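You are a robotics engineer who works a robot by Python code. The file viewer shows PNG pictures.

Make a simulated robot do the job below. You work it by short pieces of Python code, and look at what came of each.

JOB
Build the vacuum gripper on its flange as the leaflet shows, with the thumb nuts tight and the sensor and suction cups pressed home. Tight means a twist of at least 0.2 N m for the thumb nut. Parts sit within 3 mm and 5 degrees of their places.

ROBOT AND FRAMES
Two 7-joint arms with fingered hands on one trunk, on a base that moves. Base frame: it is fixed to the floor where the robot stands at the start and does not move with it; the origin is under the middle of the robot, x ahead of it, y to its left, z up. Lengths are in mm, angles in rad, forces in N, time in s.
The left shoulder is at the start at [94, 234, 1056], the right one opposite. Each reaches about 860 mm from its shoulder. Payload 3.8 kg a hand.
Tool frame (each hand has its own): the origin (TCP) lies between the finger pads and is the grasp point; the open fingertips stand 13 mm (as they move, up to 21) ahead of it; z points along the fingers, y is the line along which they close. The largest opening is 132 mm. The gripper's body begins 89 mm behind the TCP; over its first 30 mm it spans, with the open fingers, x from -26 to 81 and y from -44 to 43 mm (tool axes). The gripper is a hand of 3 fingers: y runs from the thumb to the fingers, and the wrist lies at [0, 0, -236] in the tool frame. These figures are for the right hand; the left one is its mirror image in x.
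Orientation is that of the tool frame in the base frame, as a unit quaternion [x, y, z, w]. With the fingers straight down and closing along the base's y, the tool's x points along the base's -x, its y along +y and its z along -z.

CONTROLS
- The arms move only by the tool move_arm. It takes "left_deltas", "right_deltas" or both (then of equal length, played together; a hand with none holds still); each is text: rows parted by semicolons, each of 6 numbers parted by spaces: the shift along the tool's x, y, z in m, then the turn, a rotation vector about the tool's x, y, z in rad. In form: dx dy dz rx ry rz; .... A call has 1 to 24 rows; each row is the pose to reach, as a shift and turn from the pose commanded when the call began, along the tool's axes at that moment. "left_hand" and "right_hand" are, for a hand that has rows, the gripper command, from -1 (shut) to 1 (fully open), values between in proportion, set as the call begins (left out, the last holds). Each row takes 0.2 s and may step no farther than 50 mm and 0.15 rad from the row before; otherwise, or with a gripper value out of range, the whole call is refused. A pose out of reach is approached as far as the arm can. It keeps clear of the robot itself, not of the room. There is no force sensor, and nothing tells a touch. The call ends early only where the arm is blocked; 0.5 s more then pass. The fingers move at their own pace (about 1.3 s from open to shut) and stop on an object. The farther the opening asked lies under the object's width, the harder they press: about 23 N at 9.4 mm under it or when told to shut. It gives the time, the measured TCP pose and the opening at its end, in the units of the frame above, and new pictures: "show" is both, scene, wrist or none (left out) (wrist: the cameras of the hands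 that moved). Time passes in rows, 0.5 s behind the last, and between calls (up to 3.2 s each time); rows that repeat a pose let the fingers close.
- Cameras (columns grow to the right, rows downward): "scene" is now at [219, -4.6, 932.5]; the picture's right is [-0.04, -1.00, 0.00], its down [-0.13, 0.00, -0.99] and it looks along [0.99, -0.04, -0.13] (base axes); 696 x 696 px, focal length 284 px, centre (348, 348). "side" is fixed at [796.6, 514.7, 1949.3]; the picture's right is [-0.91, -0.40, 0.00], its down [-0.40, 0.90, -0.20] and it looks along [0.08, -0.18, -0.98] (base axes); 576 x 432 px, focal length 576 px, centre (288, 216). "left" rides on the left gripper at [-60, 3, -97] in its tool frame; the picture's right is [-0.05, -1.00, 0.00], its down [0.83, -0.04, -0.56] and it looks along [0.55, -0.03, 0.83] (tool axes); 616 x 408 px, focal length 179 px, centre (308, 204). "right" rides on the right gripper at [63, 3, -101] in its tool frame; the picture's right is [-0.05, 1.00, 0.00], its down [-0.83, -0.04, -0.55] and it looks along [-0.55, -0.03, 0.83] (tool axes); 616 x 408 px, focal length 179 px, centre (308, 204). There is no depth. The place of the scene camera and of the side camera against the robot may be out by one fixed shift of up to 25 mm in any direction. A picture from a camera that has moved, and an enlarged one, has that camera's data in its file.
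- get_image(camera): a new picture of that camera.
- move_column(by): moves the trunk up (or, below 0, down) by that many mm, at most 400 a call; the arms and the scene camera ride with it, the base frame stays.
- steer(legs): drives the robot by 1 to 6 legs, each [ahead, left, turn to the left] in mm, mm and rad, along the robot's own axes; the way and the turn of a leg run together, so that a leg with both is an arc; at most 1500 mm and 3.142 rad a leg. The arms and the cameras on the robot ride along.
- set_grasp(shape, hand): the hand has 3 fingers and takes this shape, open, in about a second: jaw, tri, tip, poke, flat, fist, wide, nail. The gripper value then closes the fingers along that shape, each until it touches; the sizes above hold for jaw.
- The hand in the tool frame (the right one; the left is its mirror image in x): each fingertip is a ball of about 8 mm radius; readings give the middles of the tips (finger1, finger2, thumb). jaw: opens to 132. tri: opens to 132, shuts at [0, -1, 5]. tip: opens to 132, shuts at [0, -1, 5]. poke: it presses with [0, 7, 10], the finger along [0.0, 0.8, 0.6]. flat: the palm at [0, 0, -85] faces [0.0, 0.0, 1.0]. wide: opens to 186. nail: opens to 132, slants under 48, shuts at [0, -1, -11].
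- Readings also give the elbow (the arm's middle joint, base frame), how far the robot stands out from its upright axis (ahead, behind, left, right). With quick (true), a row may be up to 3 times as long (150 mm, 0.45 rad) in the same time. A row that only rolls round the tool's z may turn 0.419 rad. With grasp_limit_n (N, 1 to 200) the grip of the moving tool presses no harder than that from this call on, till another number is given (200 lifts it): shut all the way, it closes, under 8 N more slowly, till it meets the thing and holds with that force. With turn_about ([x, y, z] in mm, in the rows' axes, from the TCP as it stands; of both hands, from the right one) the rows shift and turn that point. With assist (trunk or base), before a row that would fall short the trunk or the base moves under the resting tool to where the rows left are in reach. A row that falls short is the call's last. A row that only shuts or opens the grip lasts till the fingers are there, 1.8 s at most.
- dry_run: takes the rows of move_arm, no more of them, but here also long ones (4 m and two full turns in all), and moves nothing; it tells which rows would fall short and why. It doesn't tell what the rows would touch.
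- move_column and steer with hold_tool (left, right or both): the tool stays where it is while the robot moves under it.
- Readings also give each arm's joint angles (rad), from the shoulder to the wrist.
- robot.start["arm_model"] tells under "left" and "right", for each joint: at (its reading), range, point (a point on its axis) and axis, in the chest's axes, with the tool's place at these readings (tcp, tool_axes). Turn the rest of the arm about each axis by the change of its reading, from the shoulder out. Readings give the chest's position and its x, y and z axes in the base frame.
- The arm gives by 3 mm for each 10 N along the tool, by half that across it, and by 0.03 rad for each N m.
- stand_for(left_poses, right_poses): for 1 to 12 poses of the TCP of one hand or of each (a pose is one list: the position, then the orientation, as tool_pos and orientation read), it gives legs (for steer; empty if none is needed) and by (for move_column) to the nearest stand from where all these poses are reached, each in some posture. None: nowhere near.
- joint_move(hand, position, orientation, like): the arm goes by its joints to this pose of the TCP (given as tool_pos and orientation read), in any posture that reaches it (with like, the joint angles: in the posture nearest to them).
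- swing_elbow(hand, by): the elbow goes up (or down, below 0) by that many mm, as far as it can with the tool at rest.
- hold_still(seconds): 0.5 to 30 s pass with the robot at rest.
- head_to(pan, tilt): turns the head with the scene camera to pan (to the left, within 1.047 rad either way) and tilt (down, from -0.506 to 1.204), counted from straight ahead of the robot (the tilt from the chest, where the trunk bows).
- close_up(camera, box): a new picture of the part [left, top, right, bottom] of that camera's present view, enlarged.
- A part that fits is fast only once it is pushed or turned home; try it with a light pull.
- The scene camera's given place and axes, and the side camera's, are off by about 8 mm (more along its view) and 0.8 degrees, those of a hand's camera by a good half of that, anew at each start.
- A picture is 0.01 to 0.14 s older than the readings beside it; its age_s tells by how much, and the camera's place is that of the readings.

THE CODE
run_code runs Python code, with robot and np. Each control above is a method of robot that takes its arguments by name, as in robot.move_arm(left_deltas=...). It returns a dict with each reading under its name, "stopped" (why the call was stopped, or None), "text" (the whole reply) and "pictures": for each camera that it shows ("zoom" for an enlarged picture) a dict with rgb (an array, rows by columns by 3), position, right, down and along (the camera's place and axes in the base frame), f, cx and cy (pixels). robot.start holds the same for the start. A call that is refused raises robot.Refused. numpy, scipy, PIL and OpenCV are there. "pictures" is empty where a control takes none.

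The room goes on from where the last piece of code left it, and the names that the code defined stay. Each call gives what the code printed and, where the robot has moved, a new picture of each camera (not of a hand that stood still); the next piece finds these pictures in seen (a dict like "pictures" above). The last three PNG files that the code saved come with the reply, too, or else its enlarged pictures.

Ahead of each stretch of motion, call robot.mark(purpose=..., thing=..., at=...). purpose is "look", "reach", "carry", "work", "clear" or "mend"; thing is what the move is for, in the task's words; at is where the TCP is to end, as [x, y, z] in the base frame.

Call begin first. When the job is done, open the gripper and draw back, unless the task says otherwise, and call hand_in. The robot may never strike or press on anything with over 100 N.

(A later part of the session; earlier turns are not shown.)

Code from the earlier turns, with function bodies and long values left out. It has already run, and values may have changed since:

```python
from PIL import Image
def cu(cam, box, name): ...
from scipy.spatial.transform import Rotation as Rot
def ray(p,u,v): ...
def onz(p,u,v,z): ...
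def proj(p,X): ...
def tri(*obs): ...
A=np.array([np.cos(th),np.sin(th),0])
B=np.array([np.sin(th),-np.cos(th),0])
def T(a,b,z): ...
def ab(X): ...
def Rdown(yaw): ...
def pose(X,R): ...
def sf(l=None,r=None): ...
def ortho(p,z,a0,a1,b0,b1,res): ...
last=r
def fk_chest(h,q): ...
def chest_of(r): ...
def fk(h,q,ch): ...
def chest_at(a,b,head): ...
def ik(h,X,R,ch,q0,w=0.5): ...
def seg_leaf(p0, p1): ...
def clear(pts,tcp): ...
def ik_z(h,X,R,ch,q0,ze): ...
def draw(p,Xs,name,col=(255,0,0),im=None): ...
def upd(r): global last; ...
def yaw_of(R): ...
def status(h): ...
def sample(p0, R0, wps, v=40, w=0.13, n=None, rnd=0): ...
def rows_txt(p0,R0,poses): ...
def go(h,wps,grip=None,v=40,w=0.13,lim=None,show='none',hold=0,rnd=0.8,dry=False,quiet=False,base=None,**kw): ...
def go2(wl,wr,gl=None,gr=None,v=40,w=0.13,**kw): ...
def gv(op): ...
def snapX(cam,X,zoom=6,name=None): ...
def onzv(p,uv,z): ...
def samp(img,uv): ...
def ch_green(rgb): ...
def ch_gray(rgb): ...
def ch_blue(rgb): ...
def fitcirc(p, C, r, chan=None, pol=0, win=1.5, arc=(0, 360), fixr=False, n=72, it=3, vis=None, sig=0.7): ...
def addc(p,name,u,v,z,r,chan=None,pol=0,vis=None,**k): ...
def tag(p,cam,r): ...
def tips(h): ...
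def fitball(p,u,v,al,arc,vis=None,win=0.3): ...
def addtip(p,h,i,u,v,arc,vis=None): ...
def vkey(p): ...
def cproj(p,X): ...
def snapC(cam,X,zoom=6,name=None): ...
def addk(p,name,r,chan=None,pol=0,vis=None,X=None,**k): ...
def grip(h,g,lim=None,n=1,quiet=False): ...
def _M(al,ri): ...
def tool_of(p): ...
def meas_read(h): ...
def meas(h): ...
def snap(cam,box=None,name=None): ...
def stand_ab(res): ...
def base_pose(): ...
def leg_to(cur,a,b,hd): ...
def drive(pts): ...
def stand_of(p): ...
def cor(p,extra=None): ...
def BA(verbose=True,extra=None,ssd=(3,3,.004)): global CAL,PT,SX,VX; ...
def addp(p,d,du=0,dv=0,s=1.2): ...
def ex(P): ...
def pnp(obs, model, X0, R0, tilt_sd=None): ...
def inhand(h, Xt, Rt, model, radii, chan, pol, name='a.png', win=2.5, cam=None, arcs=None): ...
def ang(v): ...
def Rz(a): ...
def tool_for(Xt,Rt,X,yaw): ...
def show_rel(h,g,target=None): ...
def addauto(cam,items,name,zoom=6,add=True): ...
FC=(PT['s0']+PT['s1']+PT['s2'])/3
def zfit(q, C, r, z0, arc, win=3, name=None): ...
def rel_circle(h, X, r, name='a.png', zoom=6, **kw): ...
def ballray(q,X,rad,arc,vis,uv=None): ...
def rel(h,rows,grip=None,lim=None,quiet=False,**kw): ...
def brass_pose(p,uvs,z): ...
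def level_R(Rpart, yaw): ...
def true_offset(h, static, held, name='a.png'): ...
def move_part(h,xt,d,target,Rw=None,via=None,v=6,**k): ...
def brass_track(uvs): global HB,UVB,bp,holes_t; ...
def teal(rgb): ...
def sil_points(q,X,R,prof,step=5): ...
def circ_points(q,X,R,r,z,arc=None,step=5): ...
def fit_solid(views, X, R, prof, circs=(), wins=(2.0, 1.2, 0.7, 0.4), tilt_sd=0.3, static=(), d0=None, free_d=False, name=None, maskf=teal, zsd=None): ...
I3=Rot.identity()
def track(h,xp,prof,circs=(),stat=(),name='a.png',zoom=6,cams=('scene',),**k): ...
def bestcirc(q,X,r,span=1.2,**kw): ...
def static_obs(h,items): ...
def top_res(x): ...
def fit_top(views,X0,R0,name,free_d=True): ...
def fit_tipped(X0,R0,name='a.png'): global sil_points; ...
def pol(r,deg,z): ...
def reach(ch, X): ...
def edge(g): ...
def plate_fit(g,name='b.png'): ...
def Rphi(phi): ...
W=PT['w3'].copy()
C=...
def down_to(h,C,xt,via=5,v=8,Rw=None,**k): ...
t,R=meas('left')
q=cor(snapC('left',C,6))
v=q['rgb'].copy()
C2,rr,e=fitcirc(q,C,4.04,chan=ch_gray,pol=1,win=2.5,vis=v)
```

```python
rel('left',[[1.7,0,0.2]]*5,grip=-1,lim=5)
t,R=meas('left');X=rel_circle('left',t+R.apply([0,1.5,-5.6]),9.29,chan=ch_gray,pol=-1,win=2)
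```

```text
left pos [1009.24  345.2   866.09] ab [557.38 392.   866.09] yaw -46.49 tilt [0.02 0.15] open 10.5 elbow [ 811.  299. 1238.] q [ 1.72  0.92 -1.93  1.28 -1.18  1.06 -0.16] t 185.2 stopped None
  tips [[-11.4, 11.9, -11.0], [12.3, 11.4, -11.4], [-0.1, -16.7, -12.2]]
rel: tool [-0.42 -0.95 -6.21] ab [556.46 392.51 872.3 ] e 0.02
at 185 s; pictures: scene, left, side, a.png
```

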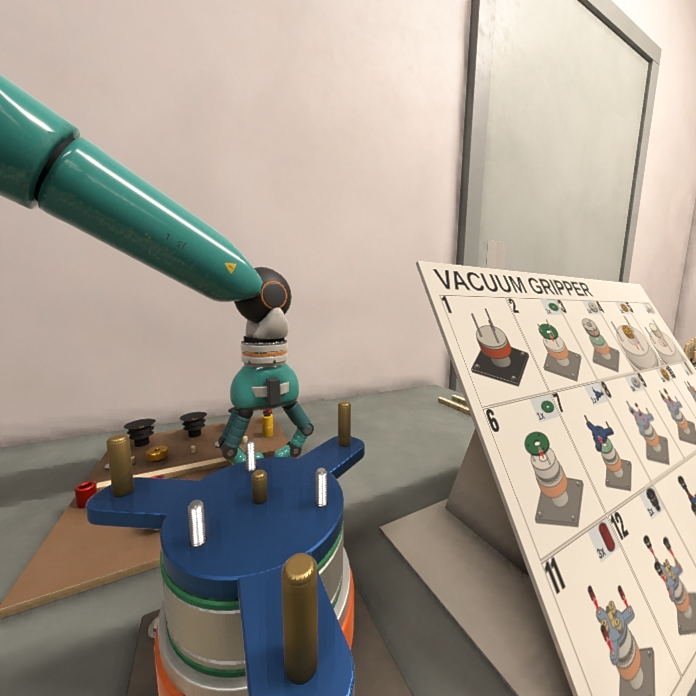

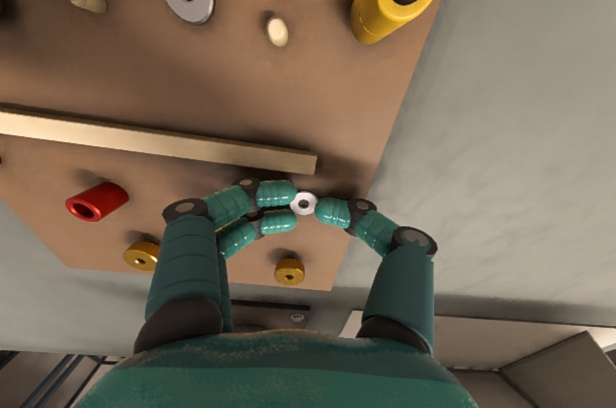

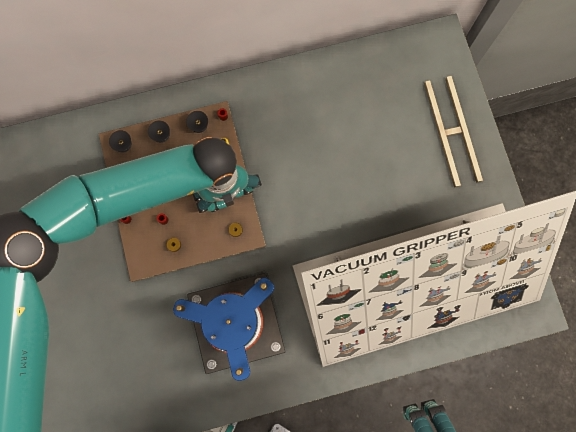

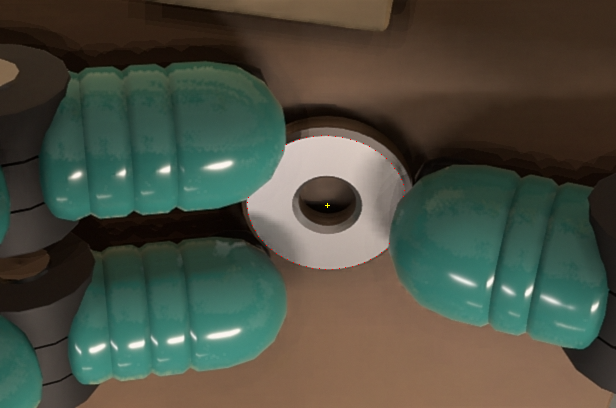

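```python
robot.mark(purpose='carry',thing='washer',at=[float(x) for x in np.r_[PT['s0'][:2],985]])
rel('left',[[0,0,-z] for z in (0,4,12,20,28)])
t,R=meas('left');X=rel_circle('left',t+R.apply([-0.4,-1,-6.2]),9.29,chan=ch_gray,pol=-1,win=2)
snapC('scene',t,12,'b.png')
```

```text
left pos [1010.63  343.84  894.7 ] ab [557.63 393.93 894.7 ] yaw -46.40 tilt [-0.06  0.22] open 9.4 elbow [ 817.  301. 1254.] q [ 1.76  0.96 -1.92  1.31 -1.17  1.11 -0.16] t 186.7 stopped None
  tips [[-11.6, 11.8, -9.4], [11.9, 11.0, -10.0], [-0.1, -16.7, -12.2]]
rel: tool [-0.97 -1.37 -6.35] ab [556.34 395.04 901.05] e 0.05
at 187 s; pictures: scene, left, side, a.png, b.png
```

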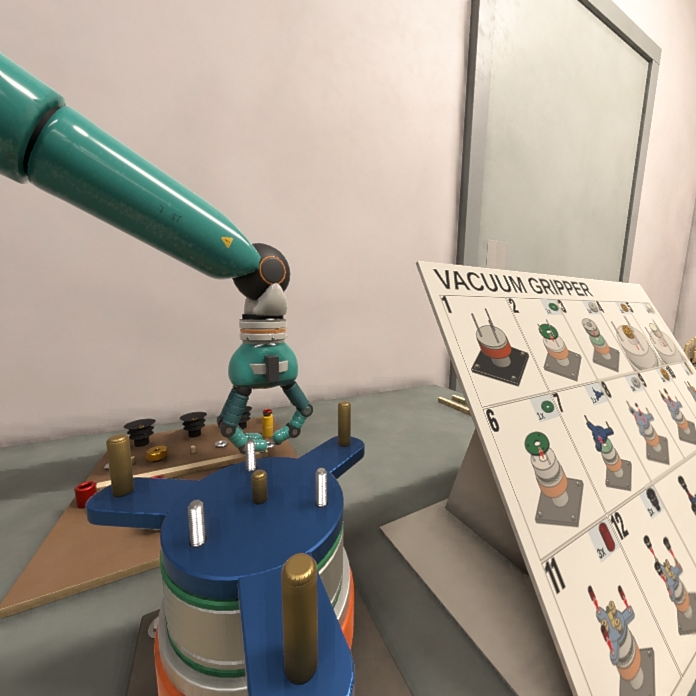

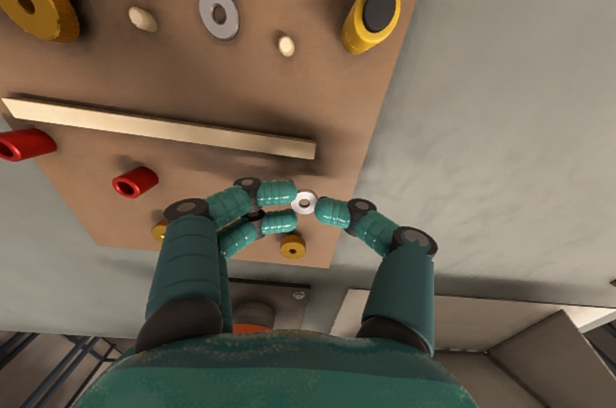

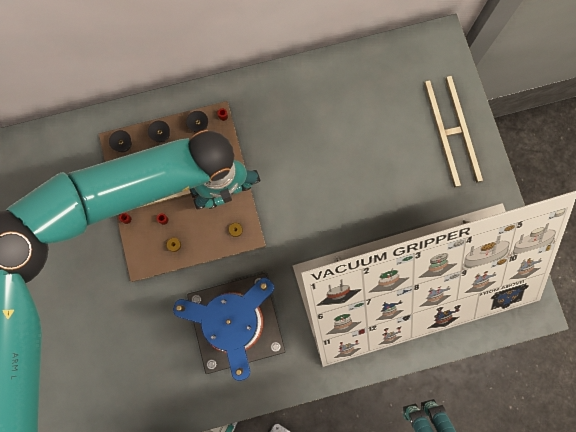

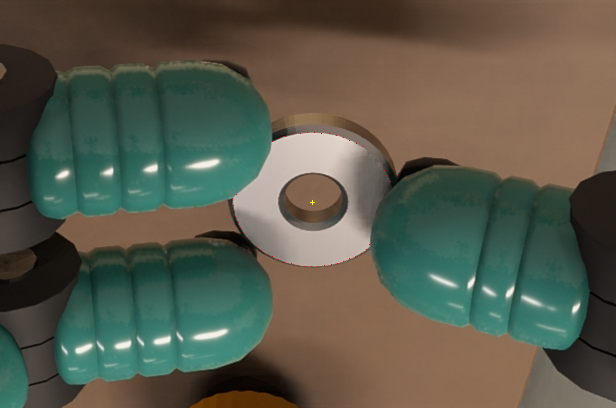

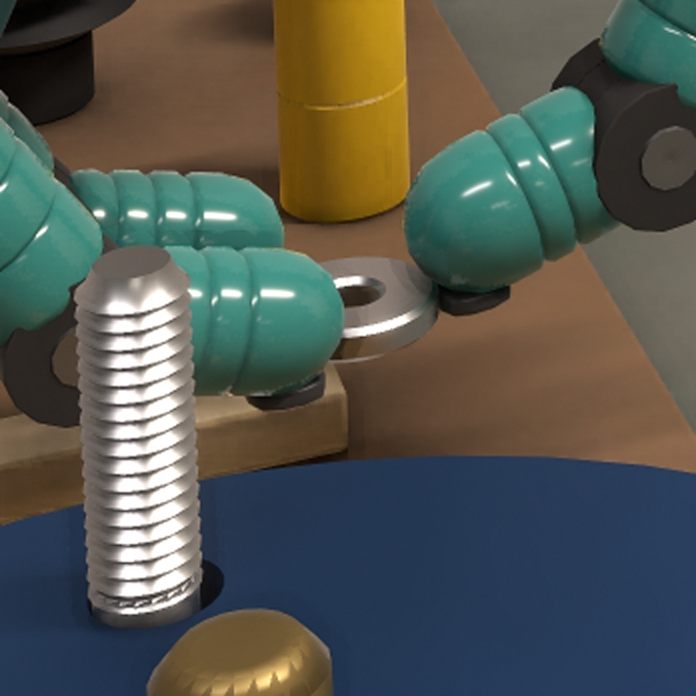

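```python
print(I3.as_matrix() if hasattr(I3,'as_matrix') else I3)
WP=[(9.3,0),(10,-.7),(10,-3.3),(9.3,-4)];WC=[(4.04,0),(9.29,0)]
t,R=meas('left');xw=(R.inv().apply(X-t),R.inv())
STUD={k:(PT[k],2.0,{'fixr':True}) for k in ['s0','s1','s2']}
Rw=Rphi(0);tg=PT['s0']+[0,0,10]-Rw.apply(xw[0])
go('left',[(T(570,360,985),Rw),(T(598,250,1035),Rw),(tg+[0,0,14],Rw),(tg,Rw)],v=36,rnd=0.8)
X,Rp,d,xw=track('left',xw,WP,WC,[STUD['s1'],STUD['s2']])
print(ab(X)-ab(PT['s0']))
```

```text
[[1. 0. 0.]
 [0. 1. 0.]
 [0. 0. 1.]]
left pos [ 922.87  532.35 1007.93] ab [ 606.3   191.76 1007.93] yaw -51.69 tilt [-0.01 -0.09] open 8.5 elbow [ 869.  275. 1356.] q [ 2.13  1.15 -1.9   2.13 -1.23  1.15  0.41] t 189.0 stopped None
  err [1.98 2.43 1.03] [-0.09  0.01 -0.19]
  static [ 1.03 -0.41] 0.02
  static [ 0.58 -0.95] 0.03
solid ab [ 603.84  193.39 1014.37] tilt [-10.07  -1.77] d [ 0.02  0.21 -1.14] n [149, 122] med 0.058 in 0.70
  in tool [-1.79 -2.6  -7.57]
[ 1.98 -0.01 11.11]
at 189 s; pictures: scene, left, side, a.png
```

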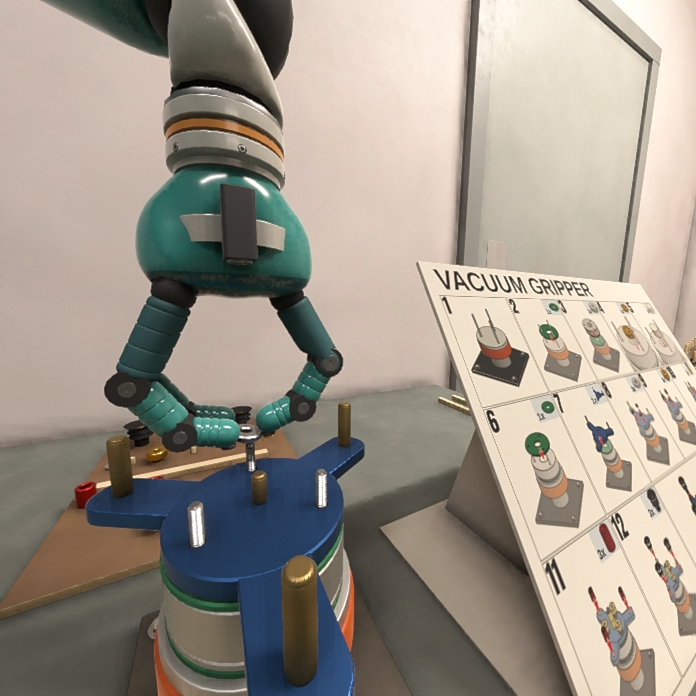

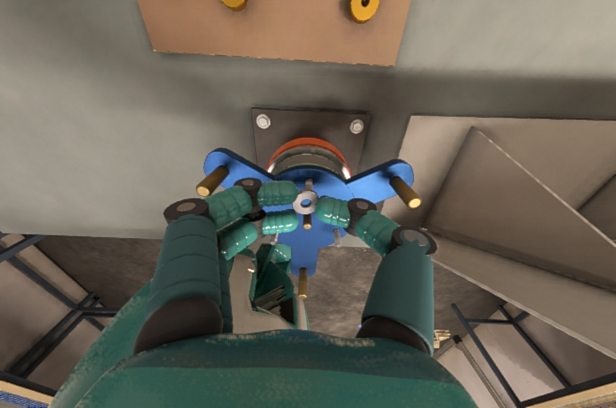

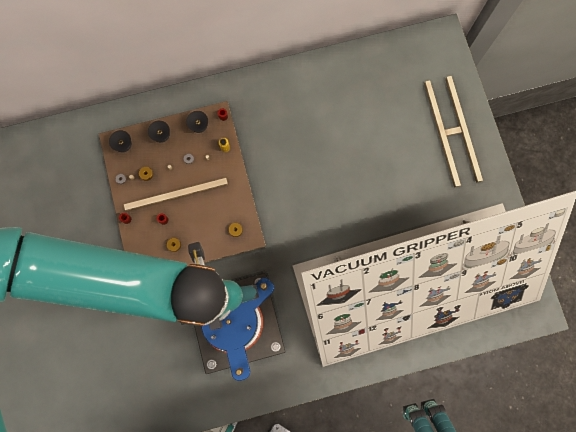

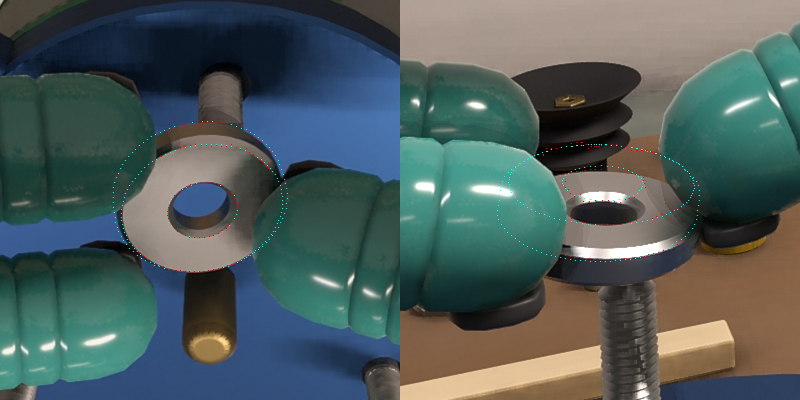

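```python
def track2(h,xp,prof,circs,stat,dzs=(0,),name='a.png',wins=(1.5,1.0,0.6,0.4),zoom=6,**k):
    # several starts along the hand camera's ray; keeps the best
    import io,contextlib
    t,R=meas(h);X0=t+R.apply(xp[0]);Xm=X0+(R*xp[1]).apply([0,0,np.mean([z for r,z in prof])]);vw=[cor(snapC(h,Xm,zoom)),cor(snapC('scene',Xm,6))]
    st=static_obs(h,stat);ry=X0-vw[0]['position'];ry/=-ry[2];res=[]
    for i,dz in enumerate(dzs):
        s=io.StringIO()
        with contextlib.redirect_stdout(s): o=fit_solid(vw,X0+ry*dz,R*xp[1],prof,circs,free_d=True,static=st,name='tmp%d.jpg'%i,wins=wins,**k)
        txt=s.getvalue().strip();n=eval(txt.split(' n ')[1].split(' med')[0]);sc=float(txt.split()[-1])*sum(n);res.append((sc,i,o,txt));print('  ',dz,txt)
    sc,i,(X,Rw,d),txt=max(res,key=lambda x:x[0]);Image.open('tmp%d.jpg'%i).save(name)
    xp=(R.inv().apply(X-d-t),R.inv()*Rw);print('best',dzs[i],'in tool',xp[0]);return X,Rw,d,xp
xw0=(np.array([-0.97,-1.37,-6.35]),meas('left')[1].inv())
X,Rp,d,xw=track2('left',xw0,WP,WC,[STUD['s1'],STUD['s2']],dzs=(0,1.5,3,4.5))
print(ab(X)-ab(PT['s0']))
```

```text
static [ 1.04 -0.42] 0.02
  static [ 0.58 -0.96] 0.03
   0 solid ab [ 603.86  193.4  1014.35] tilt [-9.83 -1.69] d [ 0.07  0.15 -1.08] n [152, 119] med 0.063 in 0.72
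   1.5 solid ab [ 603.92  191.92 1012.16] tilt [-9.08 -3.42] d [ 0.02  0.31 -1.2 ] n [147, 136] med 0.021 in 0.92
   3 solid ab [ 603.92  191.91 1012.16] tilt [-9.07 -3.41] d [ 0.01  0.31 -1.22] n [146, 135] med 0.023 in 0.93
   4.5 solid ab [ 604.04  189.85 1009.33] tilt [-6.33 -1.29] d [-0.18  0.53 -1.51] n [144, 140] med 0.079 in 0.68
best 3 in tool [-0.4  -2.58 -5.44]
[ 2.06 -1.48  8.9 ]
at 189 s; pictures: a.png
```

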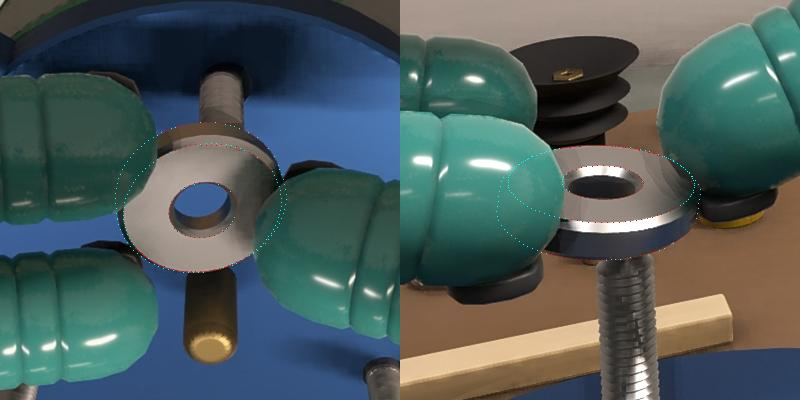

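```python
xm=xw[0]+xw[1].apply([0,0,-2.5])
t,R=meas('left');S=PT['s0']
tp=lambda z:np.r_[S[:2],z]-R.apply(xm)-d
go('left',[(tp(1008),R),(tp(1003),R),(tp(997),R)],v=3.5,rnd=0)
snapC('scene',S+[0,0,-6],6,'a.png');t,R=meas('left');snapC('left',t,4,'b.png')
```

```text
left pos [921.29 528.33 996.1 ] ab [602.56 193.93 996.1 ] yaw -51.73 tilt [-0.13 -0.12] open 8.8 elbow [ 863.  278. 1350.] q [ 2.11  1.13 -1.9   2.11 -1.25  1.13  0.41] t 190.5 stopped None
  err [-0.49 -1.43  0.86] [-0.03  0.13 -0.05]
at 190 s; pictures: scene, left, side, a.png, b.png
```

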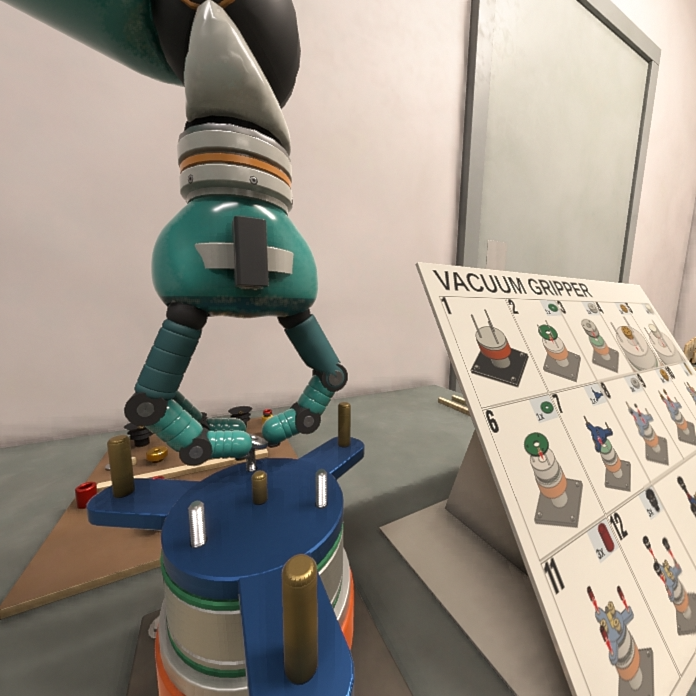

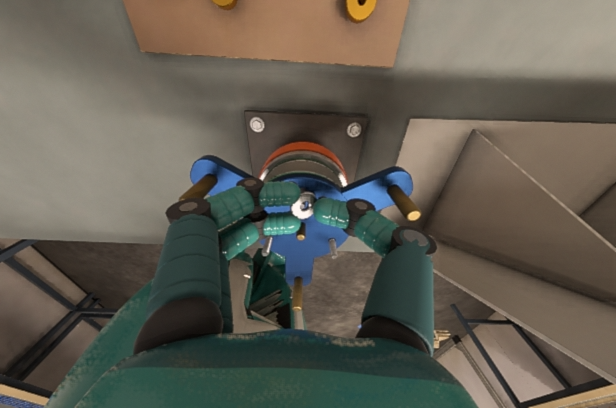

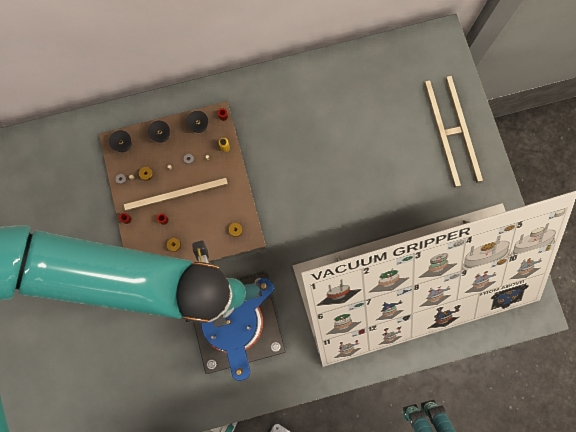

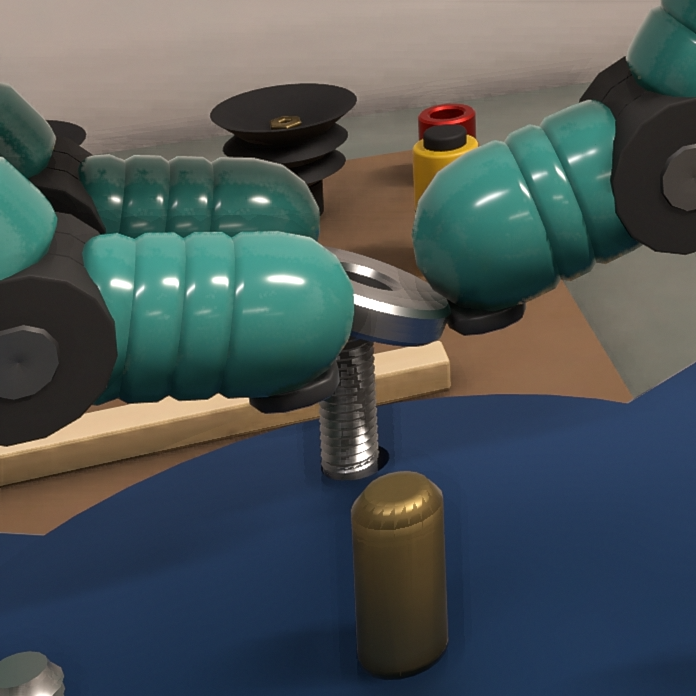

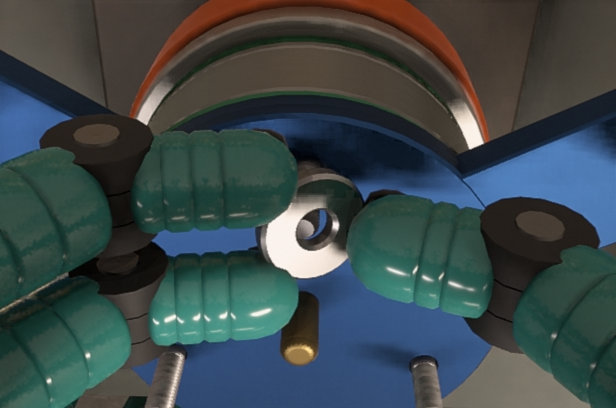

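```python
t,R=meas('left')
xg=(np.array([0.3,-1.2,-8]),Rot.from_rotvec([np.radians(-18),0,0])*xw[1])
print(np.degrees((R*xg[1]).apply([0,0,1])))
X,Rp,d,xw2=track2('left',xg,WP,WC,[STUD['s1'],STUD['s2']],dzs=(-2,-1,0,1,2),tilt_sd=3,wins=(2,1.5,1.0,0.6,0.4))
n=Rp.apply([0,0,1]);print(ab(X)-ab(PT['s0']),'normal ab',n@A,n@B,'bottom ctr',ab(X-4*n)-ab(PT['s0']),last['left_fingertips'])
```

```text
[-22.3  -13.9   50.91]
  static [-0.57 -0.99] 0.02
  static [-0.73 -1.22] 0.02
   -2 solid ab [ 599.36  194.51 1004.77] tilt [-15.99 -21.26] d [-0.9  -0.71 -0.4 ] n [114, 108] med 0.024 in 0.95
   -1 solid ab [ 599.24  193.99 1004.36] tilt [-16.79 -18.73] d [-1.08 -0.56 -0.59] n [117, 98] med 0.043 in 0.82
   0 solid ab [ 599.07  192.8  1003.7 ] tilt [-19.41 -14.11] d [-1.02 -0.61 -0.53] n [113, 111] med 0.067 in 0.67
   1 solid ab [ 599.78  193.08 1002.96] tilt [-20.89 -27.72] d [-0.95 -0.69 -0.44] n [100, 106] med 0.090 in 0.61
   2 solid ab [ 599.68  191.22 1000.43] tilt [-15.81 -23.67] d [-1.   -0.63 -0.5 ] n [103, 113] med 0.082 in 0.62
best -2 in tool [-0.6  -2.08 -9.07]
[-2.51  1.11  1.51] normal ab -0.44933404570221663 0.11666316686968761 bottom ctr [-0.71  0.65 -2.03] [[-12.2, 9.5, -12.0], [11.5, 8.8, -11.5], [0.1, -15.8, -12.6]]
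at 190 s; pictures: a.png
```

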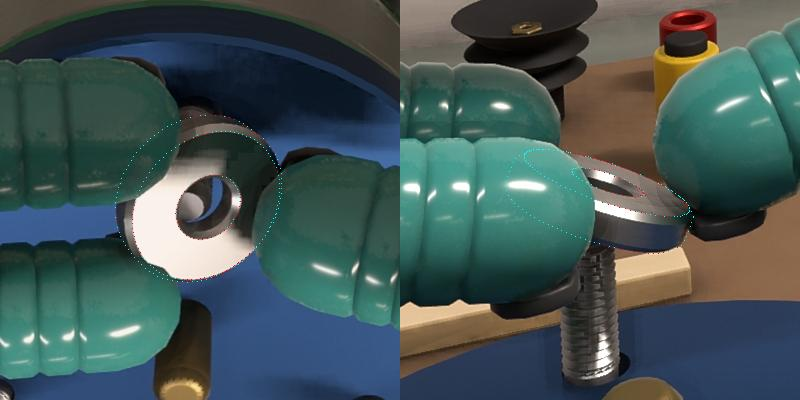

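```python
robot.mark(purpose='mend',thing='washer',at=[float(x) for x in PT['s0']+[0,0,-8]])
t,R=meas('left');xm=xw2[0]+xw2[1].apply([0,0,-2]);ax=np.cross(n,[0,0,1]);ax/=np.linalg.norm(ax)
M0=t+d+R.apply(xm);M1=PT['s0']+[0,0,-1.2];wps=[]
for f_ in (0.25,0.5,0.75,1):
    Rw=Rot.from_rotvec(ax*np.radians(15*f_))*R;M=M0+(M1-M0)*np.array([min(1,f_*1.3),min(1,f_*1.3),f_**2]);wps.append((M-Rw.apply(xm)-d,Rw))
go('left',wps,v=3,w=0.055,rnd=0)
X,Rp,d,xw3=track2('left',xw2,WP,WC,[STUD['s1'],STUD['s2']],dzs=(-2,-1,0,1,2),tilt_sd=3,wins=(2,1.5,1.0,0.6,0.4))
n=Rp.apply([0,0,1]);print(ab(X)-ab(PT['s0']),'normal ab',n@A,n@B,'bottom ctr',ab(X-4*n)-ab(PT['s0']),last['left_fingertips'])
snapC('scene',S+[0,0,-6],5,'b.png')
```

```text
left pos [919.25 528.21 992.38] ab [600.89 192.75 992.38] yaw -52.09 tilt [ -8.68 -11.86] open 5.6 elbow [ 913.  281. 1349.] q [ 2.12  1.27 -1.94  2.32 -1.56  0.93  0.61] t 192.1 stopped None
  err [-1.58 -0.26 -2.71] [ 0.14 -0.34  0.18]
  static [ 0.43 -0.67] 0.02
  static [ 0.53 -0.91] 0.02
   -2 solid ab [ 603.37  194.91 1003.46] tilt [-8.04  3.59] d [ 0.42 -0.7  -0.07] n [89, 67] med 0.076 in 0.68
   -1 solid ab [ 601.87  193.98 1002.17] tilt [-23.68 -17.07] d [ 0.34 -0.66 -0.17] n [102, 83] med 0.067 in 0.68
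   0 solid ab [ 601.65  193.47 1001.14] tilt [-22.77 -13.96] d [ 0.38 -0.67 -0.13] n [104, 94] med 0.074 in 0.65
   1 solid ab [ 602.39  193.21 1000.28] tilt [-6.44  0.75] d [ 0.4  -0.81 -0.05] n [93, 74] med 0.023 in 0.92
   2 solid ab [602.48 192.85 999.19] tilt [ -7.93 -10.74] d [ 0.31 -0.64 -0.19] n [80, 94] med 0.069 in 0.68
best 1 in tool [-0.13 -0.33 -8.14]
[ 0.53 -0.18 -2.97] normal ab -0.07980300936488131 -0.0802664742266525 bottom ctr [ 0.85  0.14 -6.95] [[-12.2, 8.5, -12.7], [11.3, 8.6, -12.4], [0.3, -14.0, -12.1]]
at 192 s; pictures: scene, left, side, a.png, b.png
```

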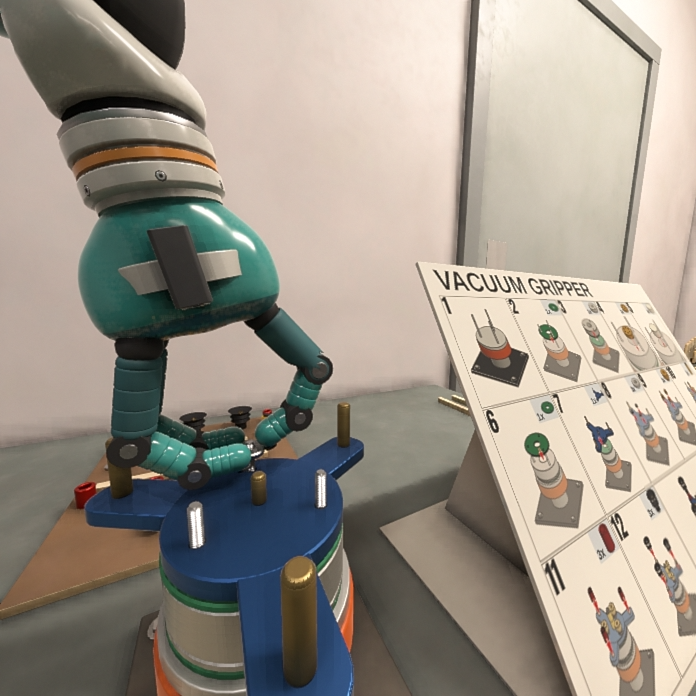

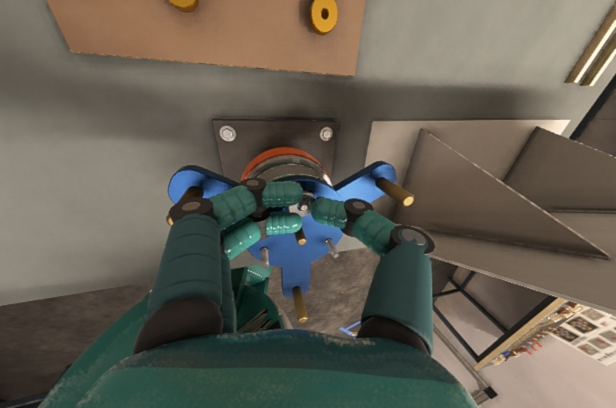

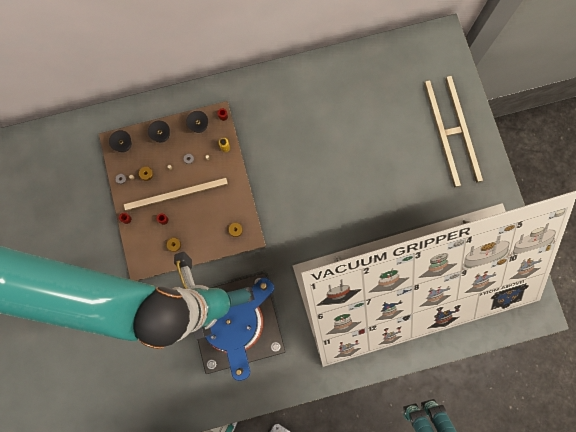

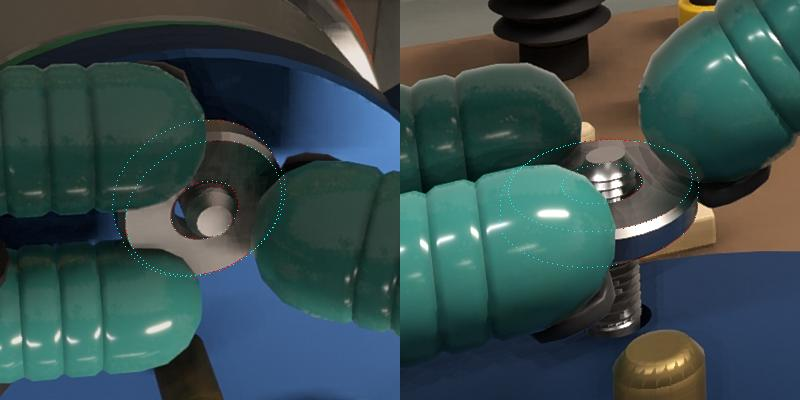

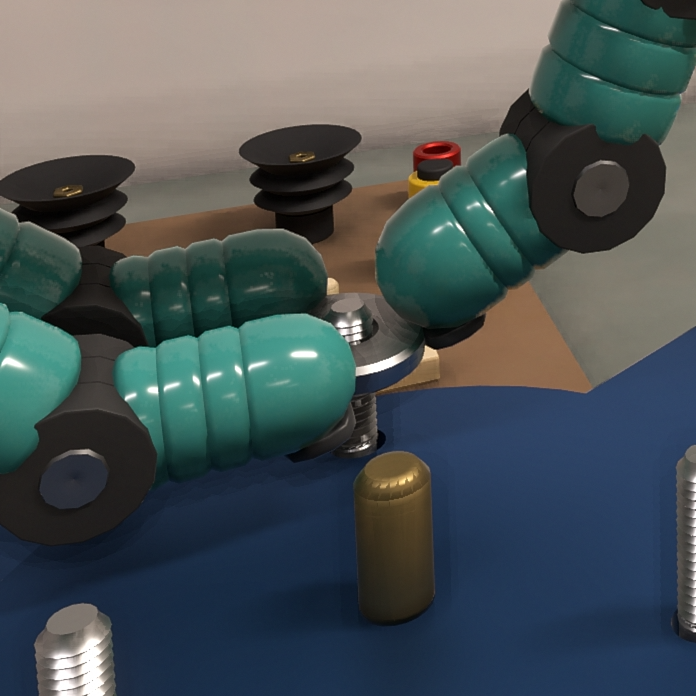

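```python
t,R=meas('left')
robot.mark(purpose='clear',thing='washer',at=[float(x) for x in t+[0,0,50]])
rel('left',[[0,0,0]]*2,grip=gv(17),quiet=True);status('left')
snapC('scene',S+[0,0,-10],5,'b.png')
```

```text
left pos [919.6  528.58 992.56] ab [601.39 192.68 992.56] yaw -52.33 tilt [ -8.6  -11.58] open 17.5 elbow [ 908.  280. 1344.] q [ 2.12  1.27 -1.94  2.32 -1.55  0.93  0.6 ] t 193.4 stopped None
at 193 s; pictures: scene, left, side, b.png
```

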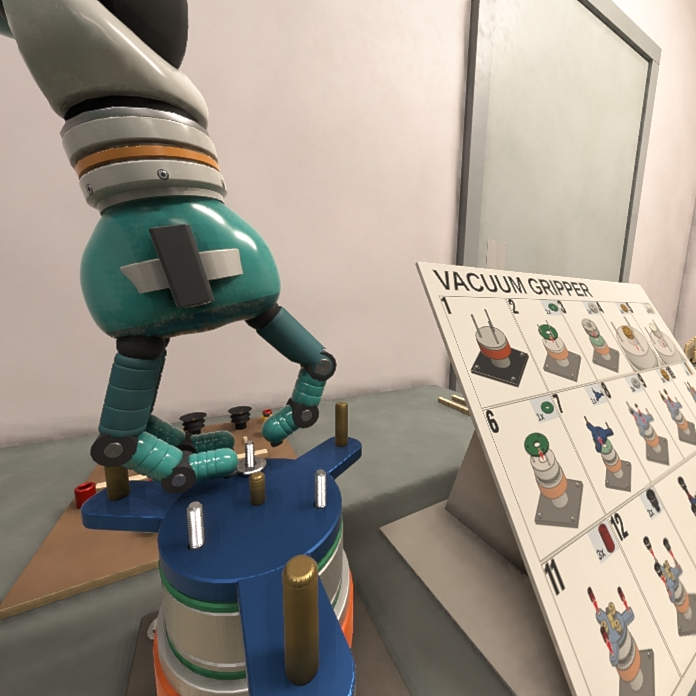

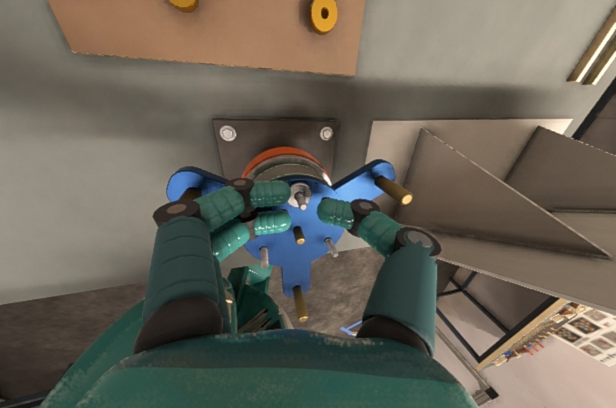

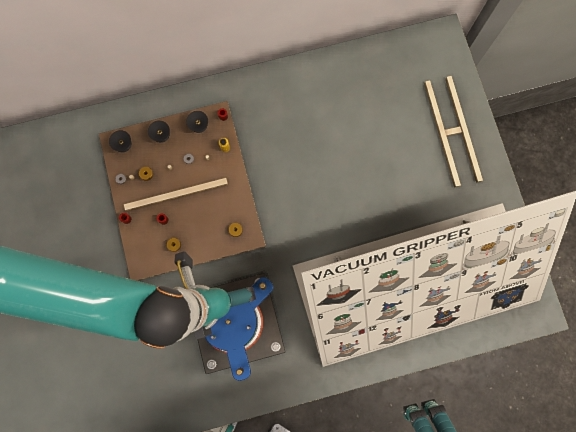

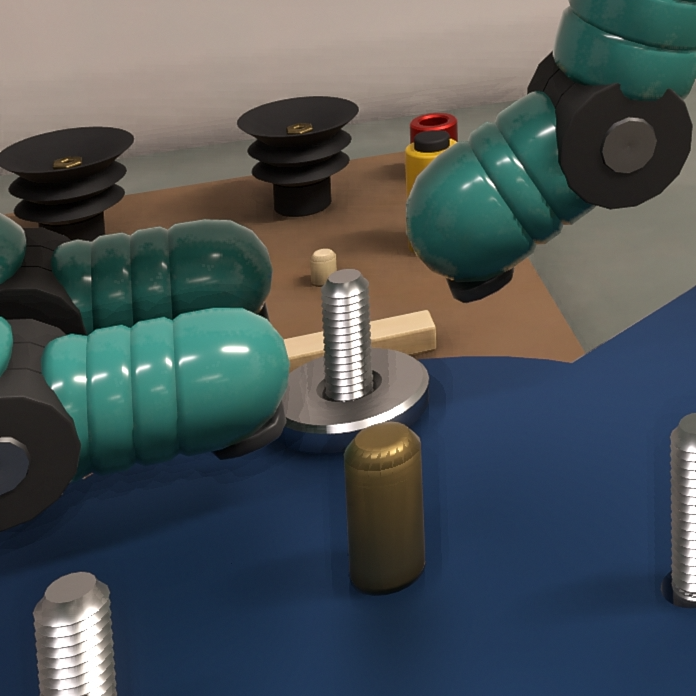

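```python
t,R=meas('left')
go('left',[(t+[0,0,48]-A*4,Rphi(-12))],v=22,w=0.12,quiet=True)
W=PT['w2'].copy();Rw=Rphi(-90);tg=np.r_[W[:2],868]
wps=[(T(606,300,1035),Rphi(-45)),(tg+[0,0,75],Rw),(tg+[0,0,17],Rw)]
go('left',wps,v=45,w=0.145,dry=True)
```

```text
12 every row is in reach
left fingertips at the last pose, as now bent (base frame): [[1110.0, 328.0, 896.0], [1092.0, 312.0, 896.0], [1122.0, 294.0, 897.0]]
at 195 s; pictures: scene, left, side
```

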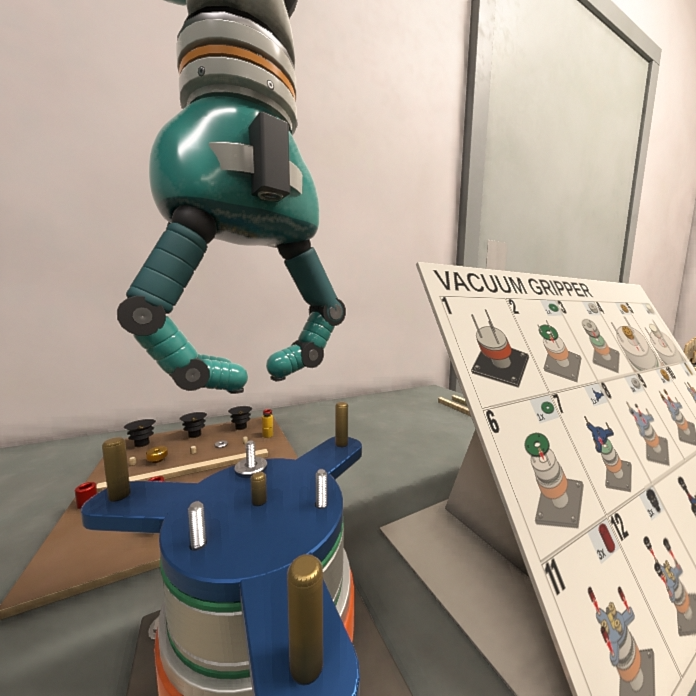

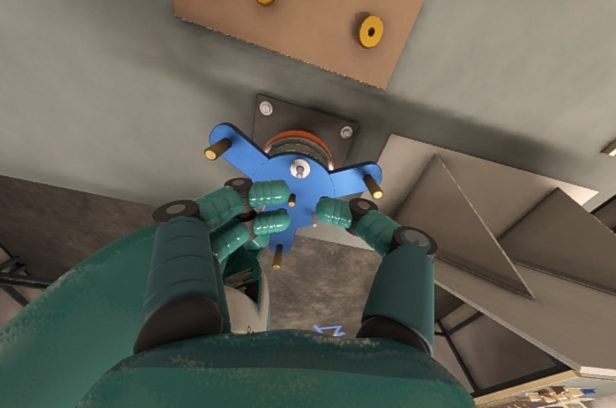

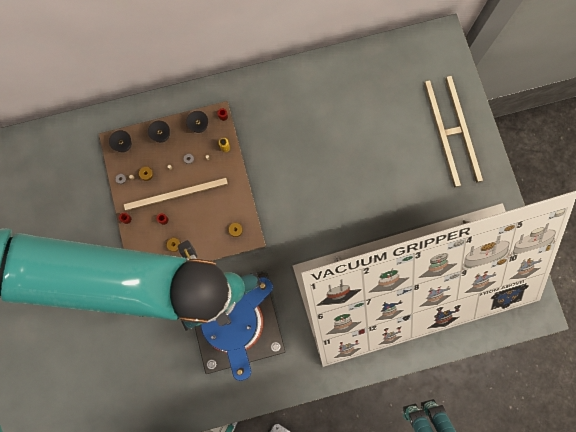

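```python
def plate_now(name='c.png',y0=0):
    X0=T(*ab(FC)[:2],983.7);x=np.array([0,0,np.radians(y0)])
    posts=[(np.zeros(3),4.0,16.0)]+[(pol(80,a,0)-pol(0,a,0),5.0,33.0) for a in (30,150,270)]
    out=[];ims=[]
    for m,r,hh in posts:
        Xp=X0+m+[0,0,hh];q=cor(snapC('scene',Xp-[0,0,hh/2],6 if m@B>-50 else 4))
        prof=[(r-2,0),(r-.6,-1.2),(r,-2.5),(r,-hh+1)]
        Xf,Rf,_=fit_solid([q],Xp,I3,prof,(),wins=(3,2,1,.5),tilt_sd=0.001,name='tmp0.jpg',zsd=0.01);ims.append(np.array(Image.open('tmp0.jpg')));out.append(Xf)
        print('  ',(ab(Xf)-ab(Xp)))
    Image.fromarray(np.hstack(ims)).save(name);return out
PO=plate_now()
```

```text
solid ab [601.94 160.91 999.7 ] tilt [ 0. -0.] d [0. 0. 0.] n [95] med 0.047 in 0.82
   [0.14 1.51 0.  ]
solid ab [ 672.53  200.69 1016.7 ] tilt [ 7.65 -5.84] d [0. 0. 0.] n [194] med 0.085 in 0.71
   [ 1.44  1.29 -0.  ]
solid ab [ 534.3   198.97 1016.7 ] tilt [-0. -0.] d [0. 0. 0.] n [118] med 0.039 in 0.90
   [ 1.78 -0.43 -0.  ]
solid ab [ 600.53   80.81 1016.7 ] tilt [ 1.28 -3.26] d [0. 0. 0.] n [234] med 0.048 in 0.95
   [-1.27  1.4  -0.  ]
at 195 s; pictures: c.png
```

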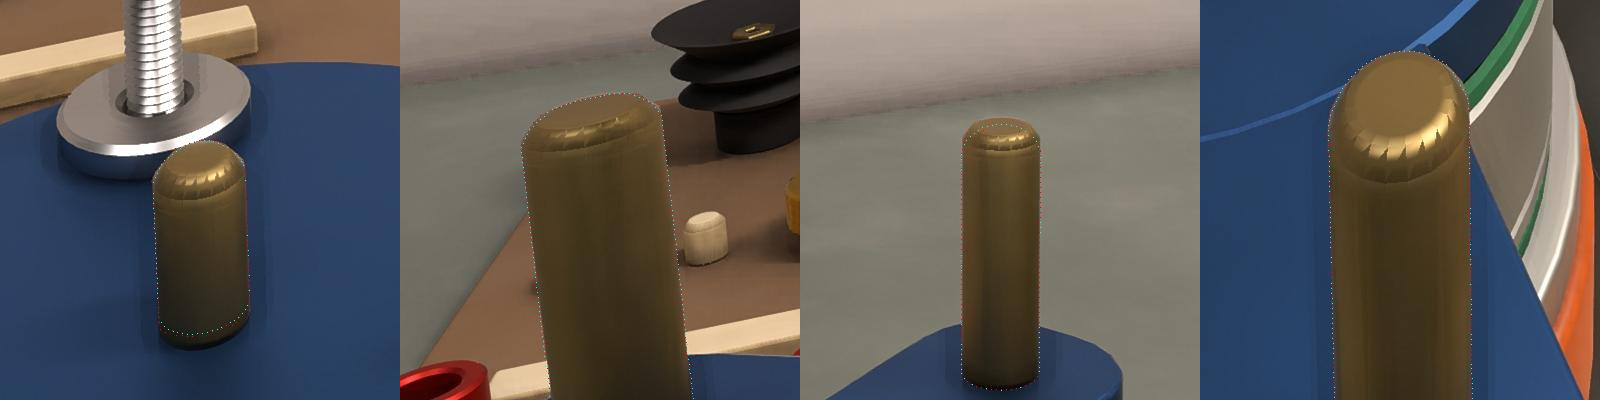

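```python
robot.mark(purpose='reach',thing='washer',at=[float(x) for x in tg])
go('left',wps,v=45,w=0.145,grip=gv(29),lim=5,rnd=0.7)
t,R=meas('left')
q=cor(snapC('left',W,6));v=q['rgb'].copy()
C,rr,e=bestcirc(q,W,9.29,span=2,chan=ch_gray,pol=-1,win=1.5);print(ab(C),rr,e,R.inv().apply(C-t))
X=rel_circle('left',C,9.29,chan=ch_gray,pol=-1,win=1)
snapC('scene',t,6,'b.png');snapC('side',t,5,'c.png')
```

```text
left pos [1111.84  306.79  885.88] ab [613.77 485.93 885.88] yaw 38.50 tilt [-0.41 -0.08] open 26.5 elbow [ 824.  306. 1237.] q [ 1.72  0.98 -2.04  1.02 -0.98  1.11  0.95] t 197.5 stopped None
  err [-0.5  -0.76  0.88] [-0.08  0.41 -0.  ]
[614.42 485.97 873.  ] 9.34056650693861 0.011299672974884878 [-0.73 -0.09 12.87]
rel: tool [-1.11 -0.09 12.2 ] ab [614.8  485.98 873.67] e 0.02
at 198 s; pictures: scene, left, side, a.png, b.png, c.png
```

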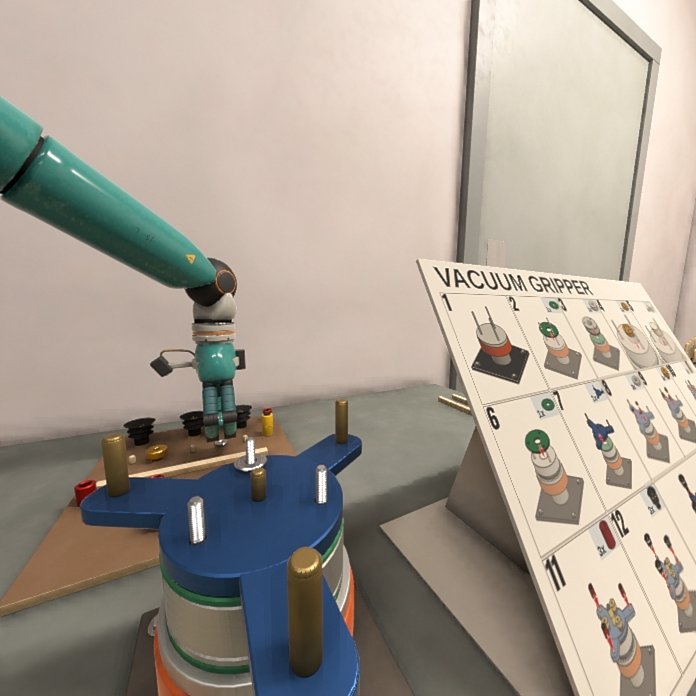

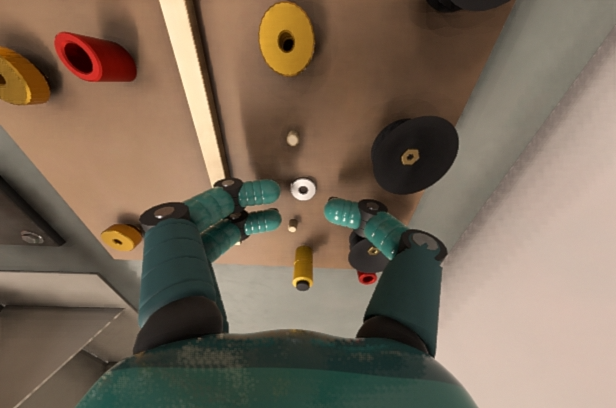

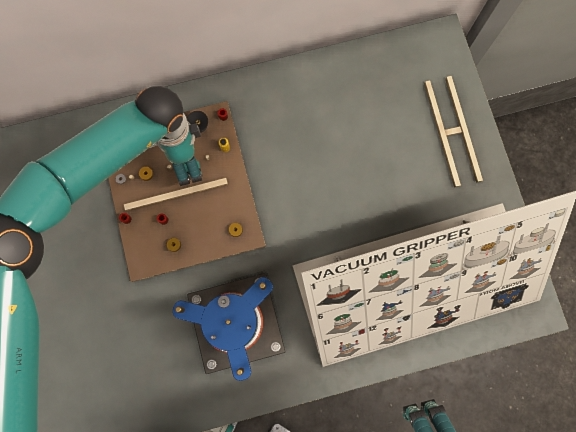

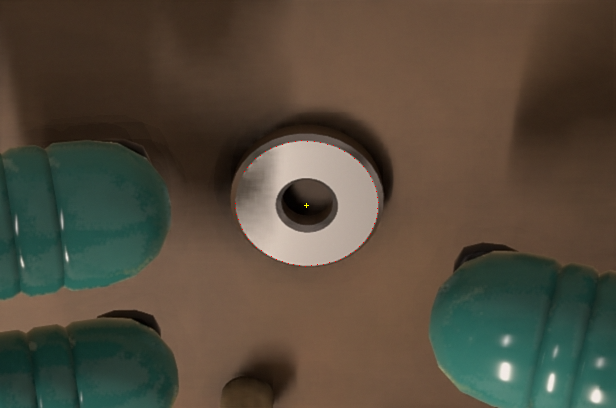

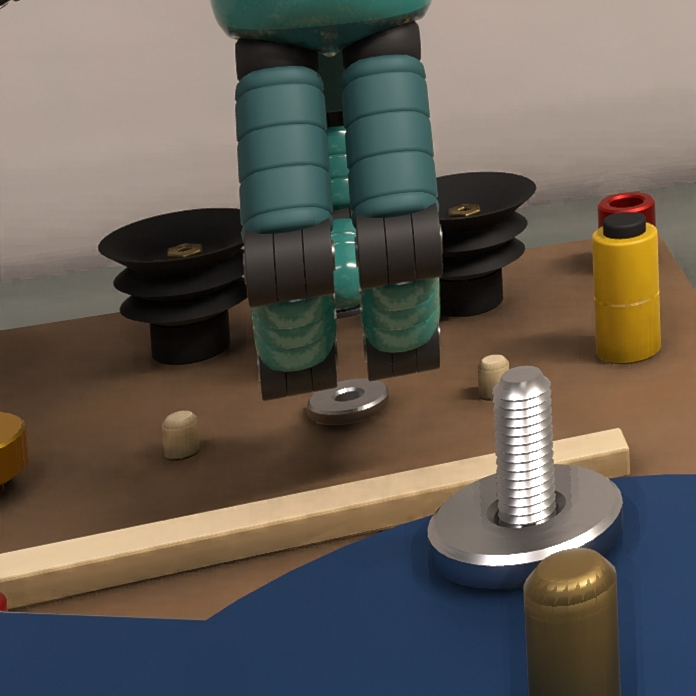

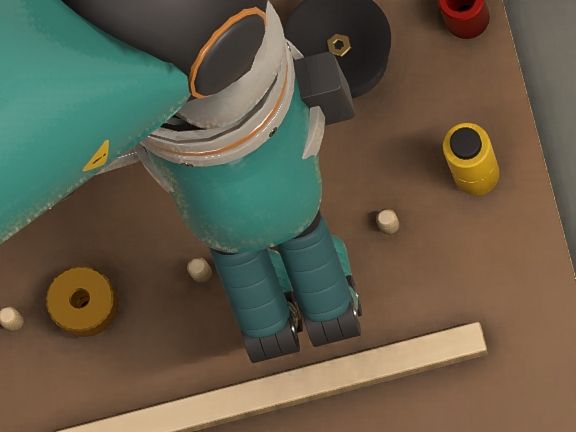

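```python
down_to('left',X,[0,0.3,-5.2],via=6,quiet=True)
t,R=meas('left');X=rel_circle('left',t+R.apply([0,0.3,-5.2]),9.29,chan=ch_gray,pol=-1,win=2);xt=R.inv().apply(X-t)
print(last['left_fingertips'])
```

```text
rel: tool [-0.19  0.53 -6.01] ab [614.48 484.86 873.36] e 0.02
[[-11.9, 22.3, -11.6], [11.9, 21.7, -10.8], [0.1, -22.5, -11.6]]
at 199 s; pictures: scene, left, side, a.png
```

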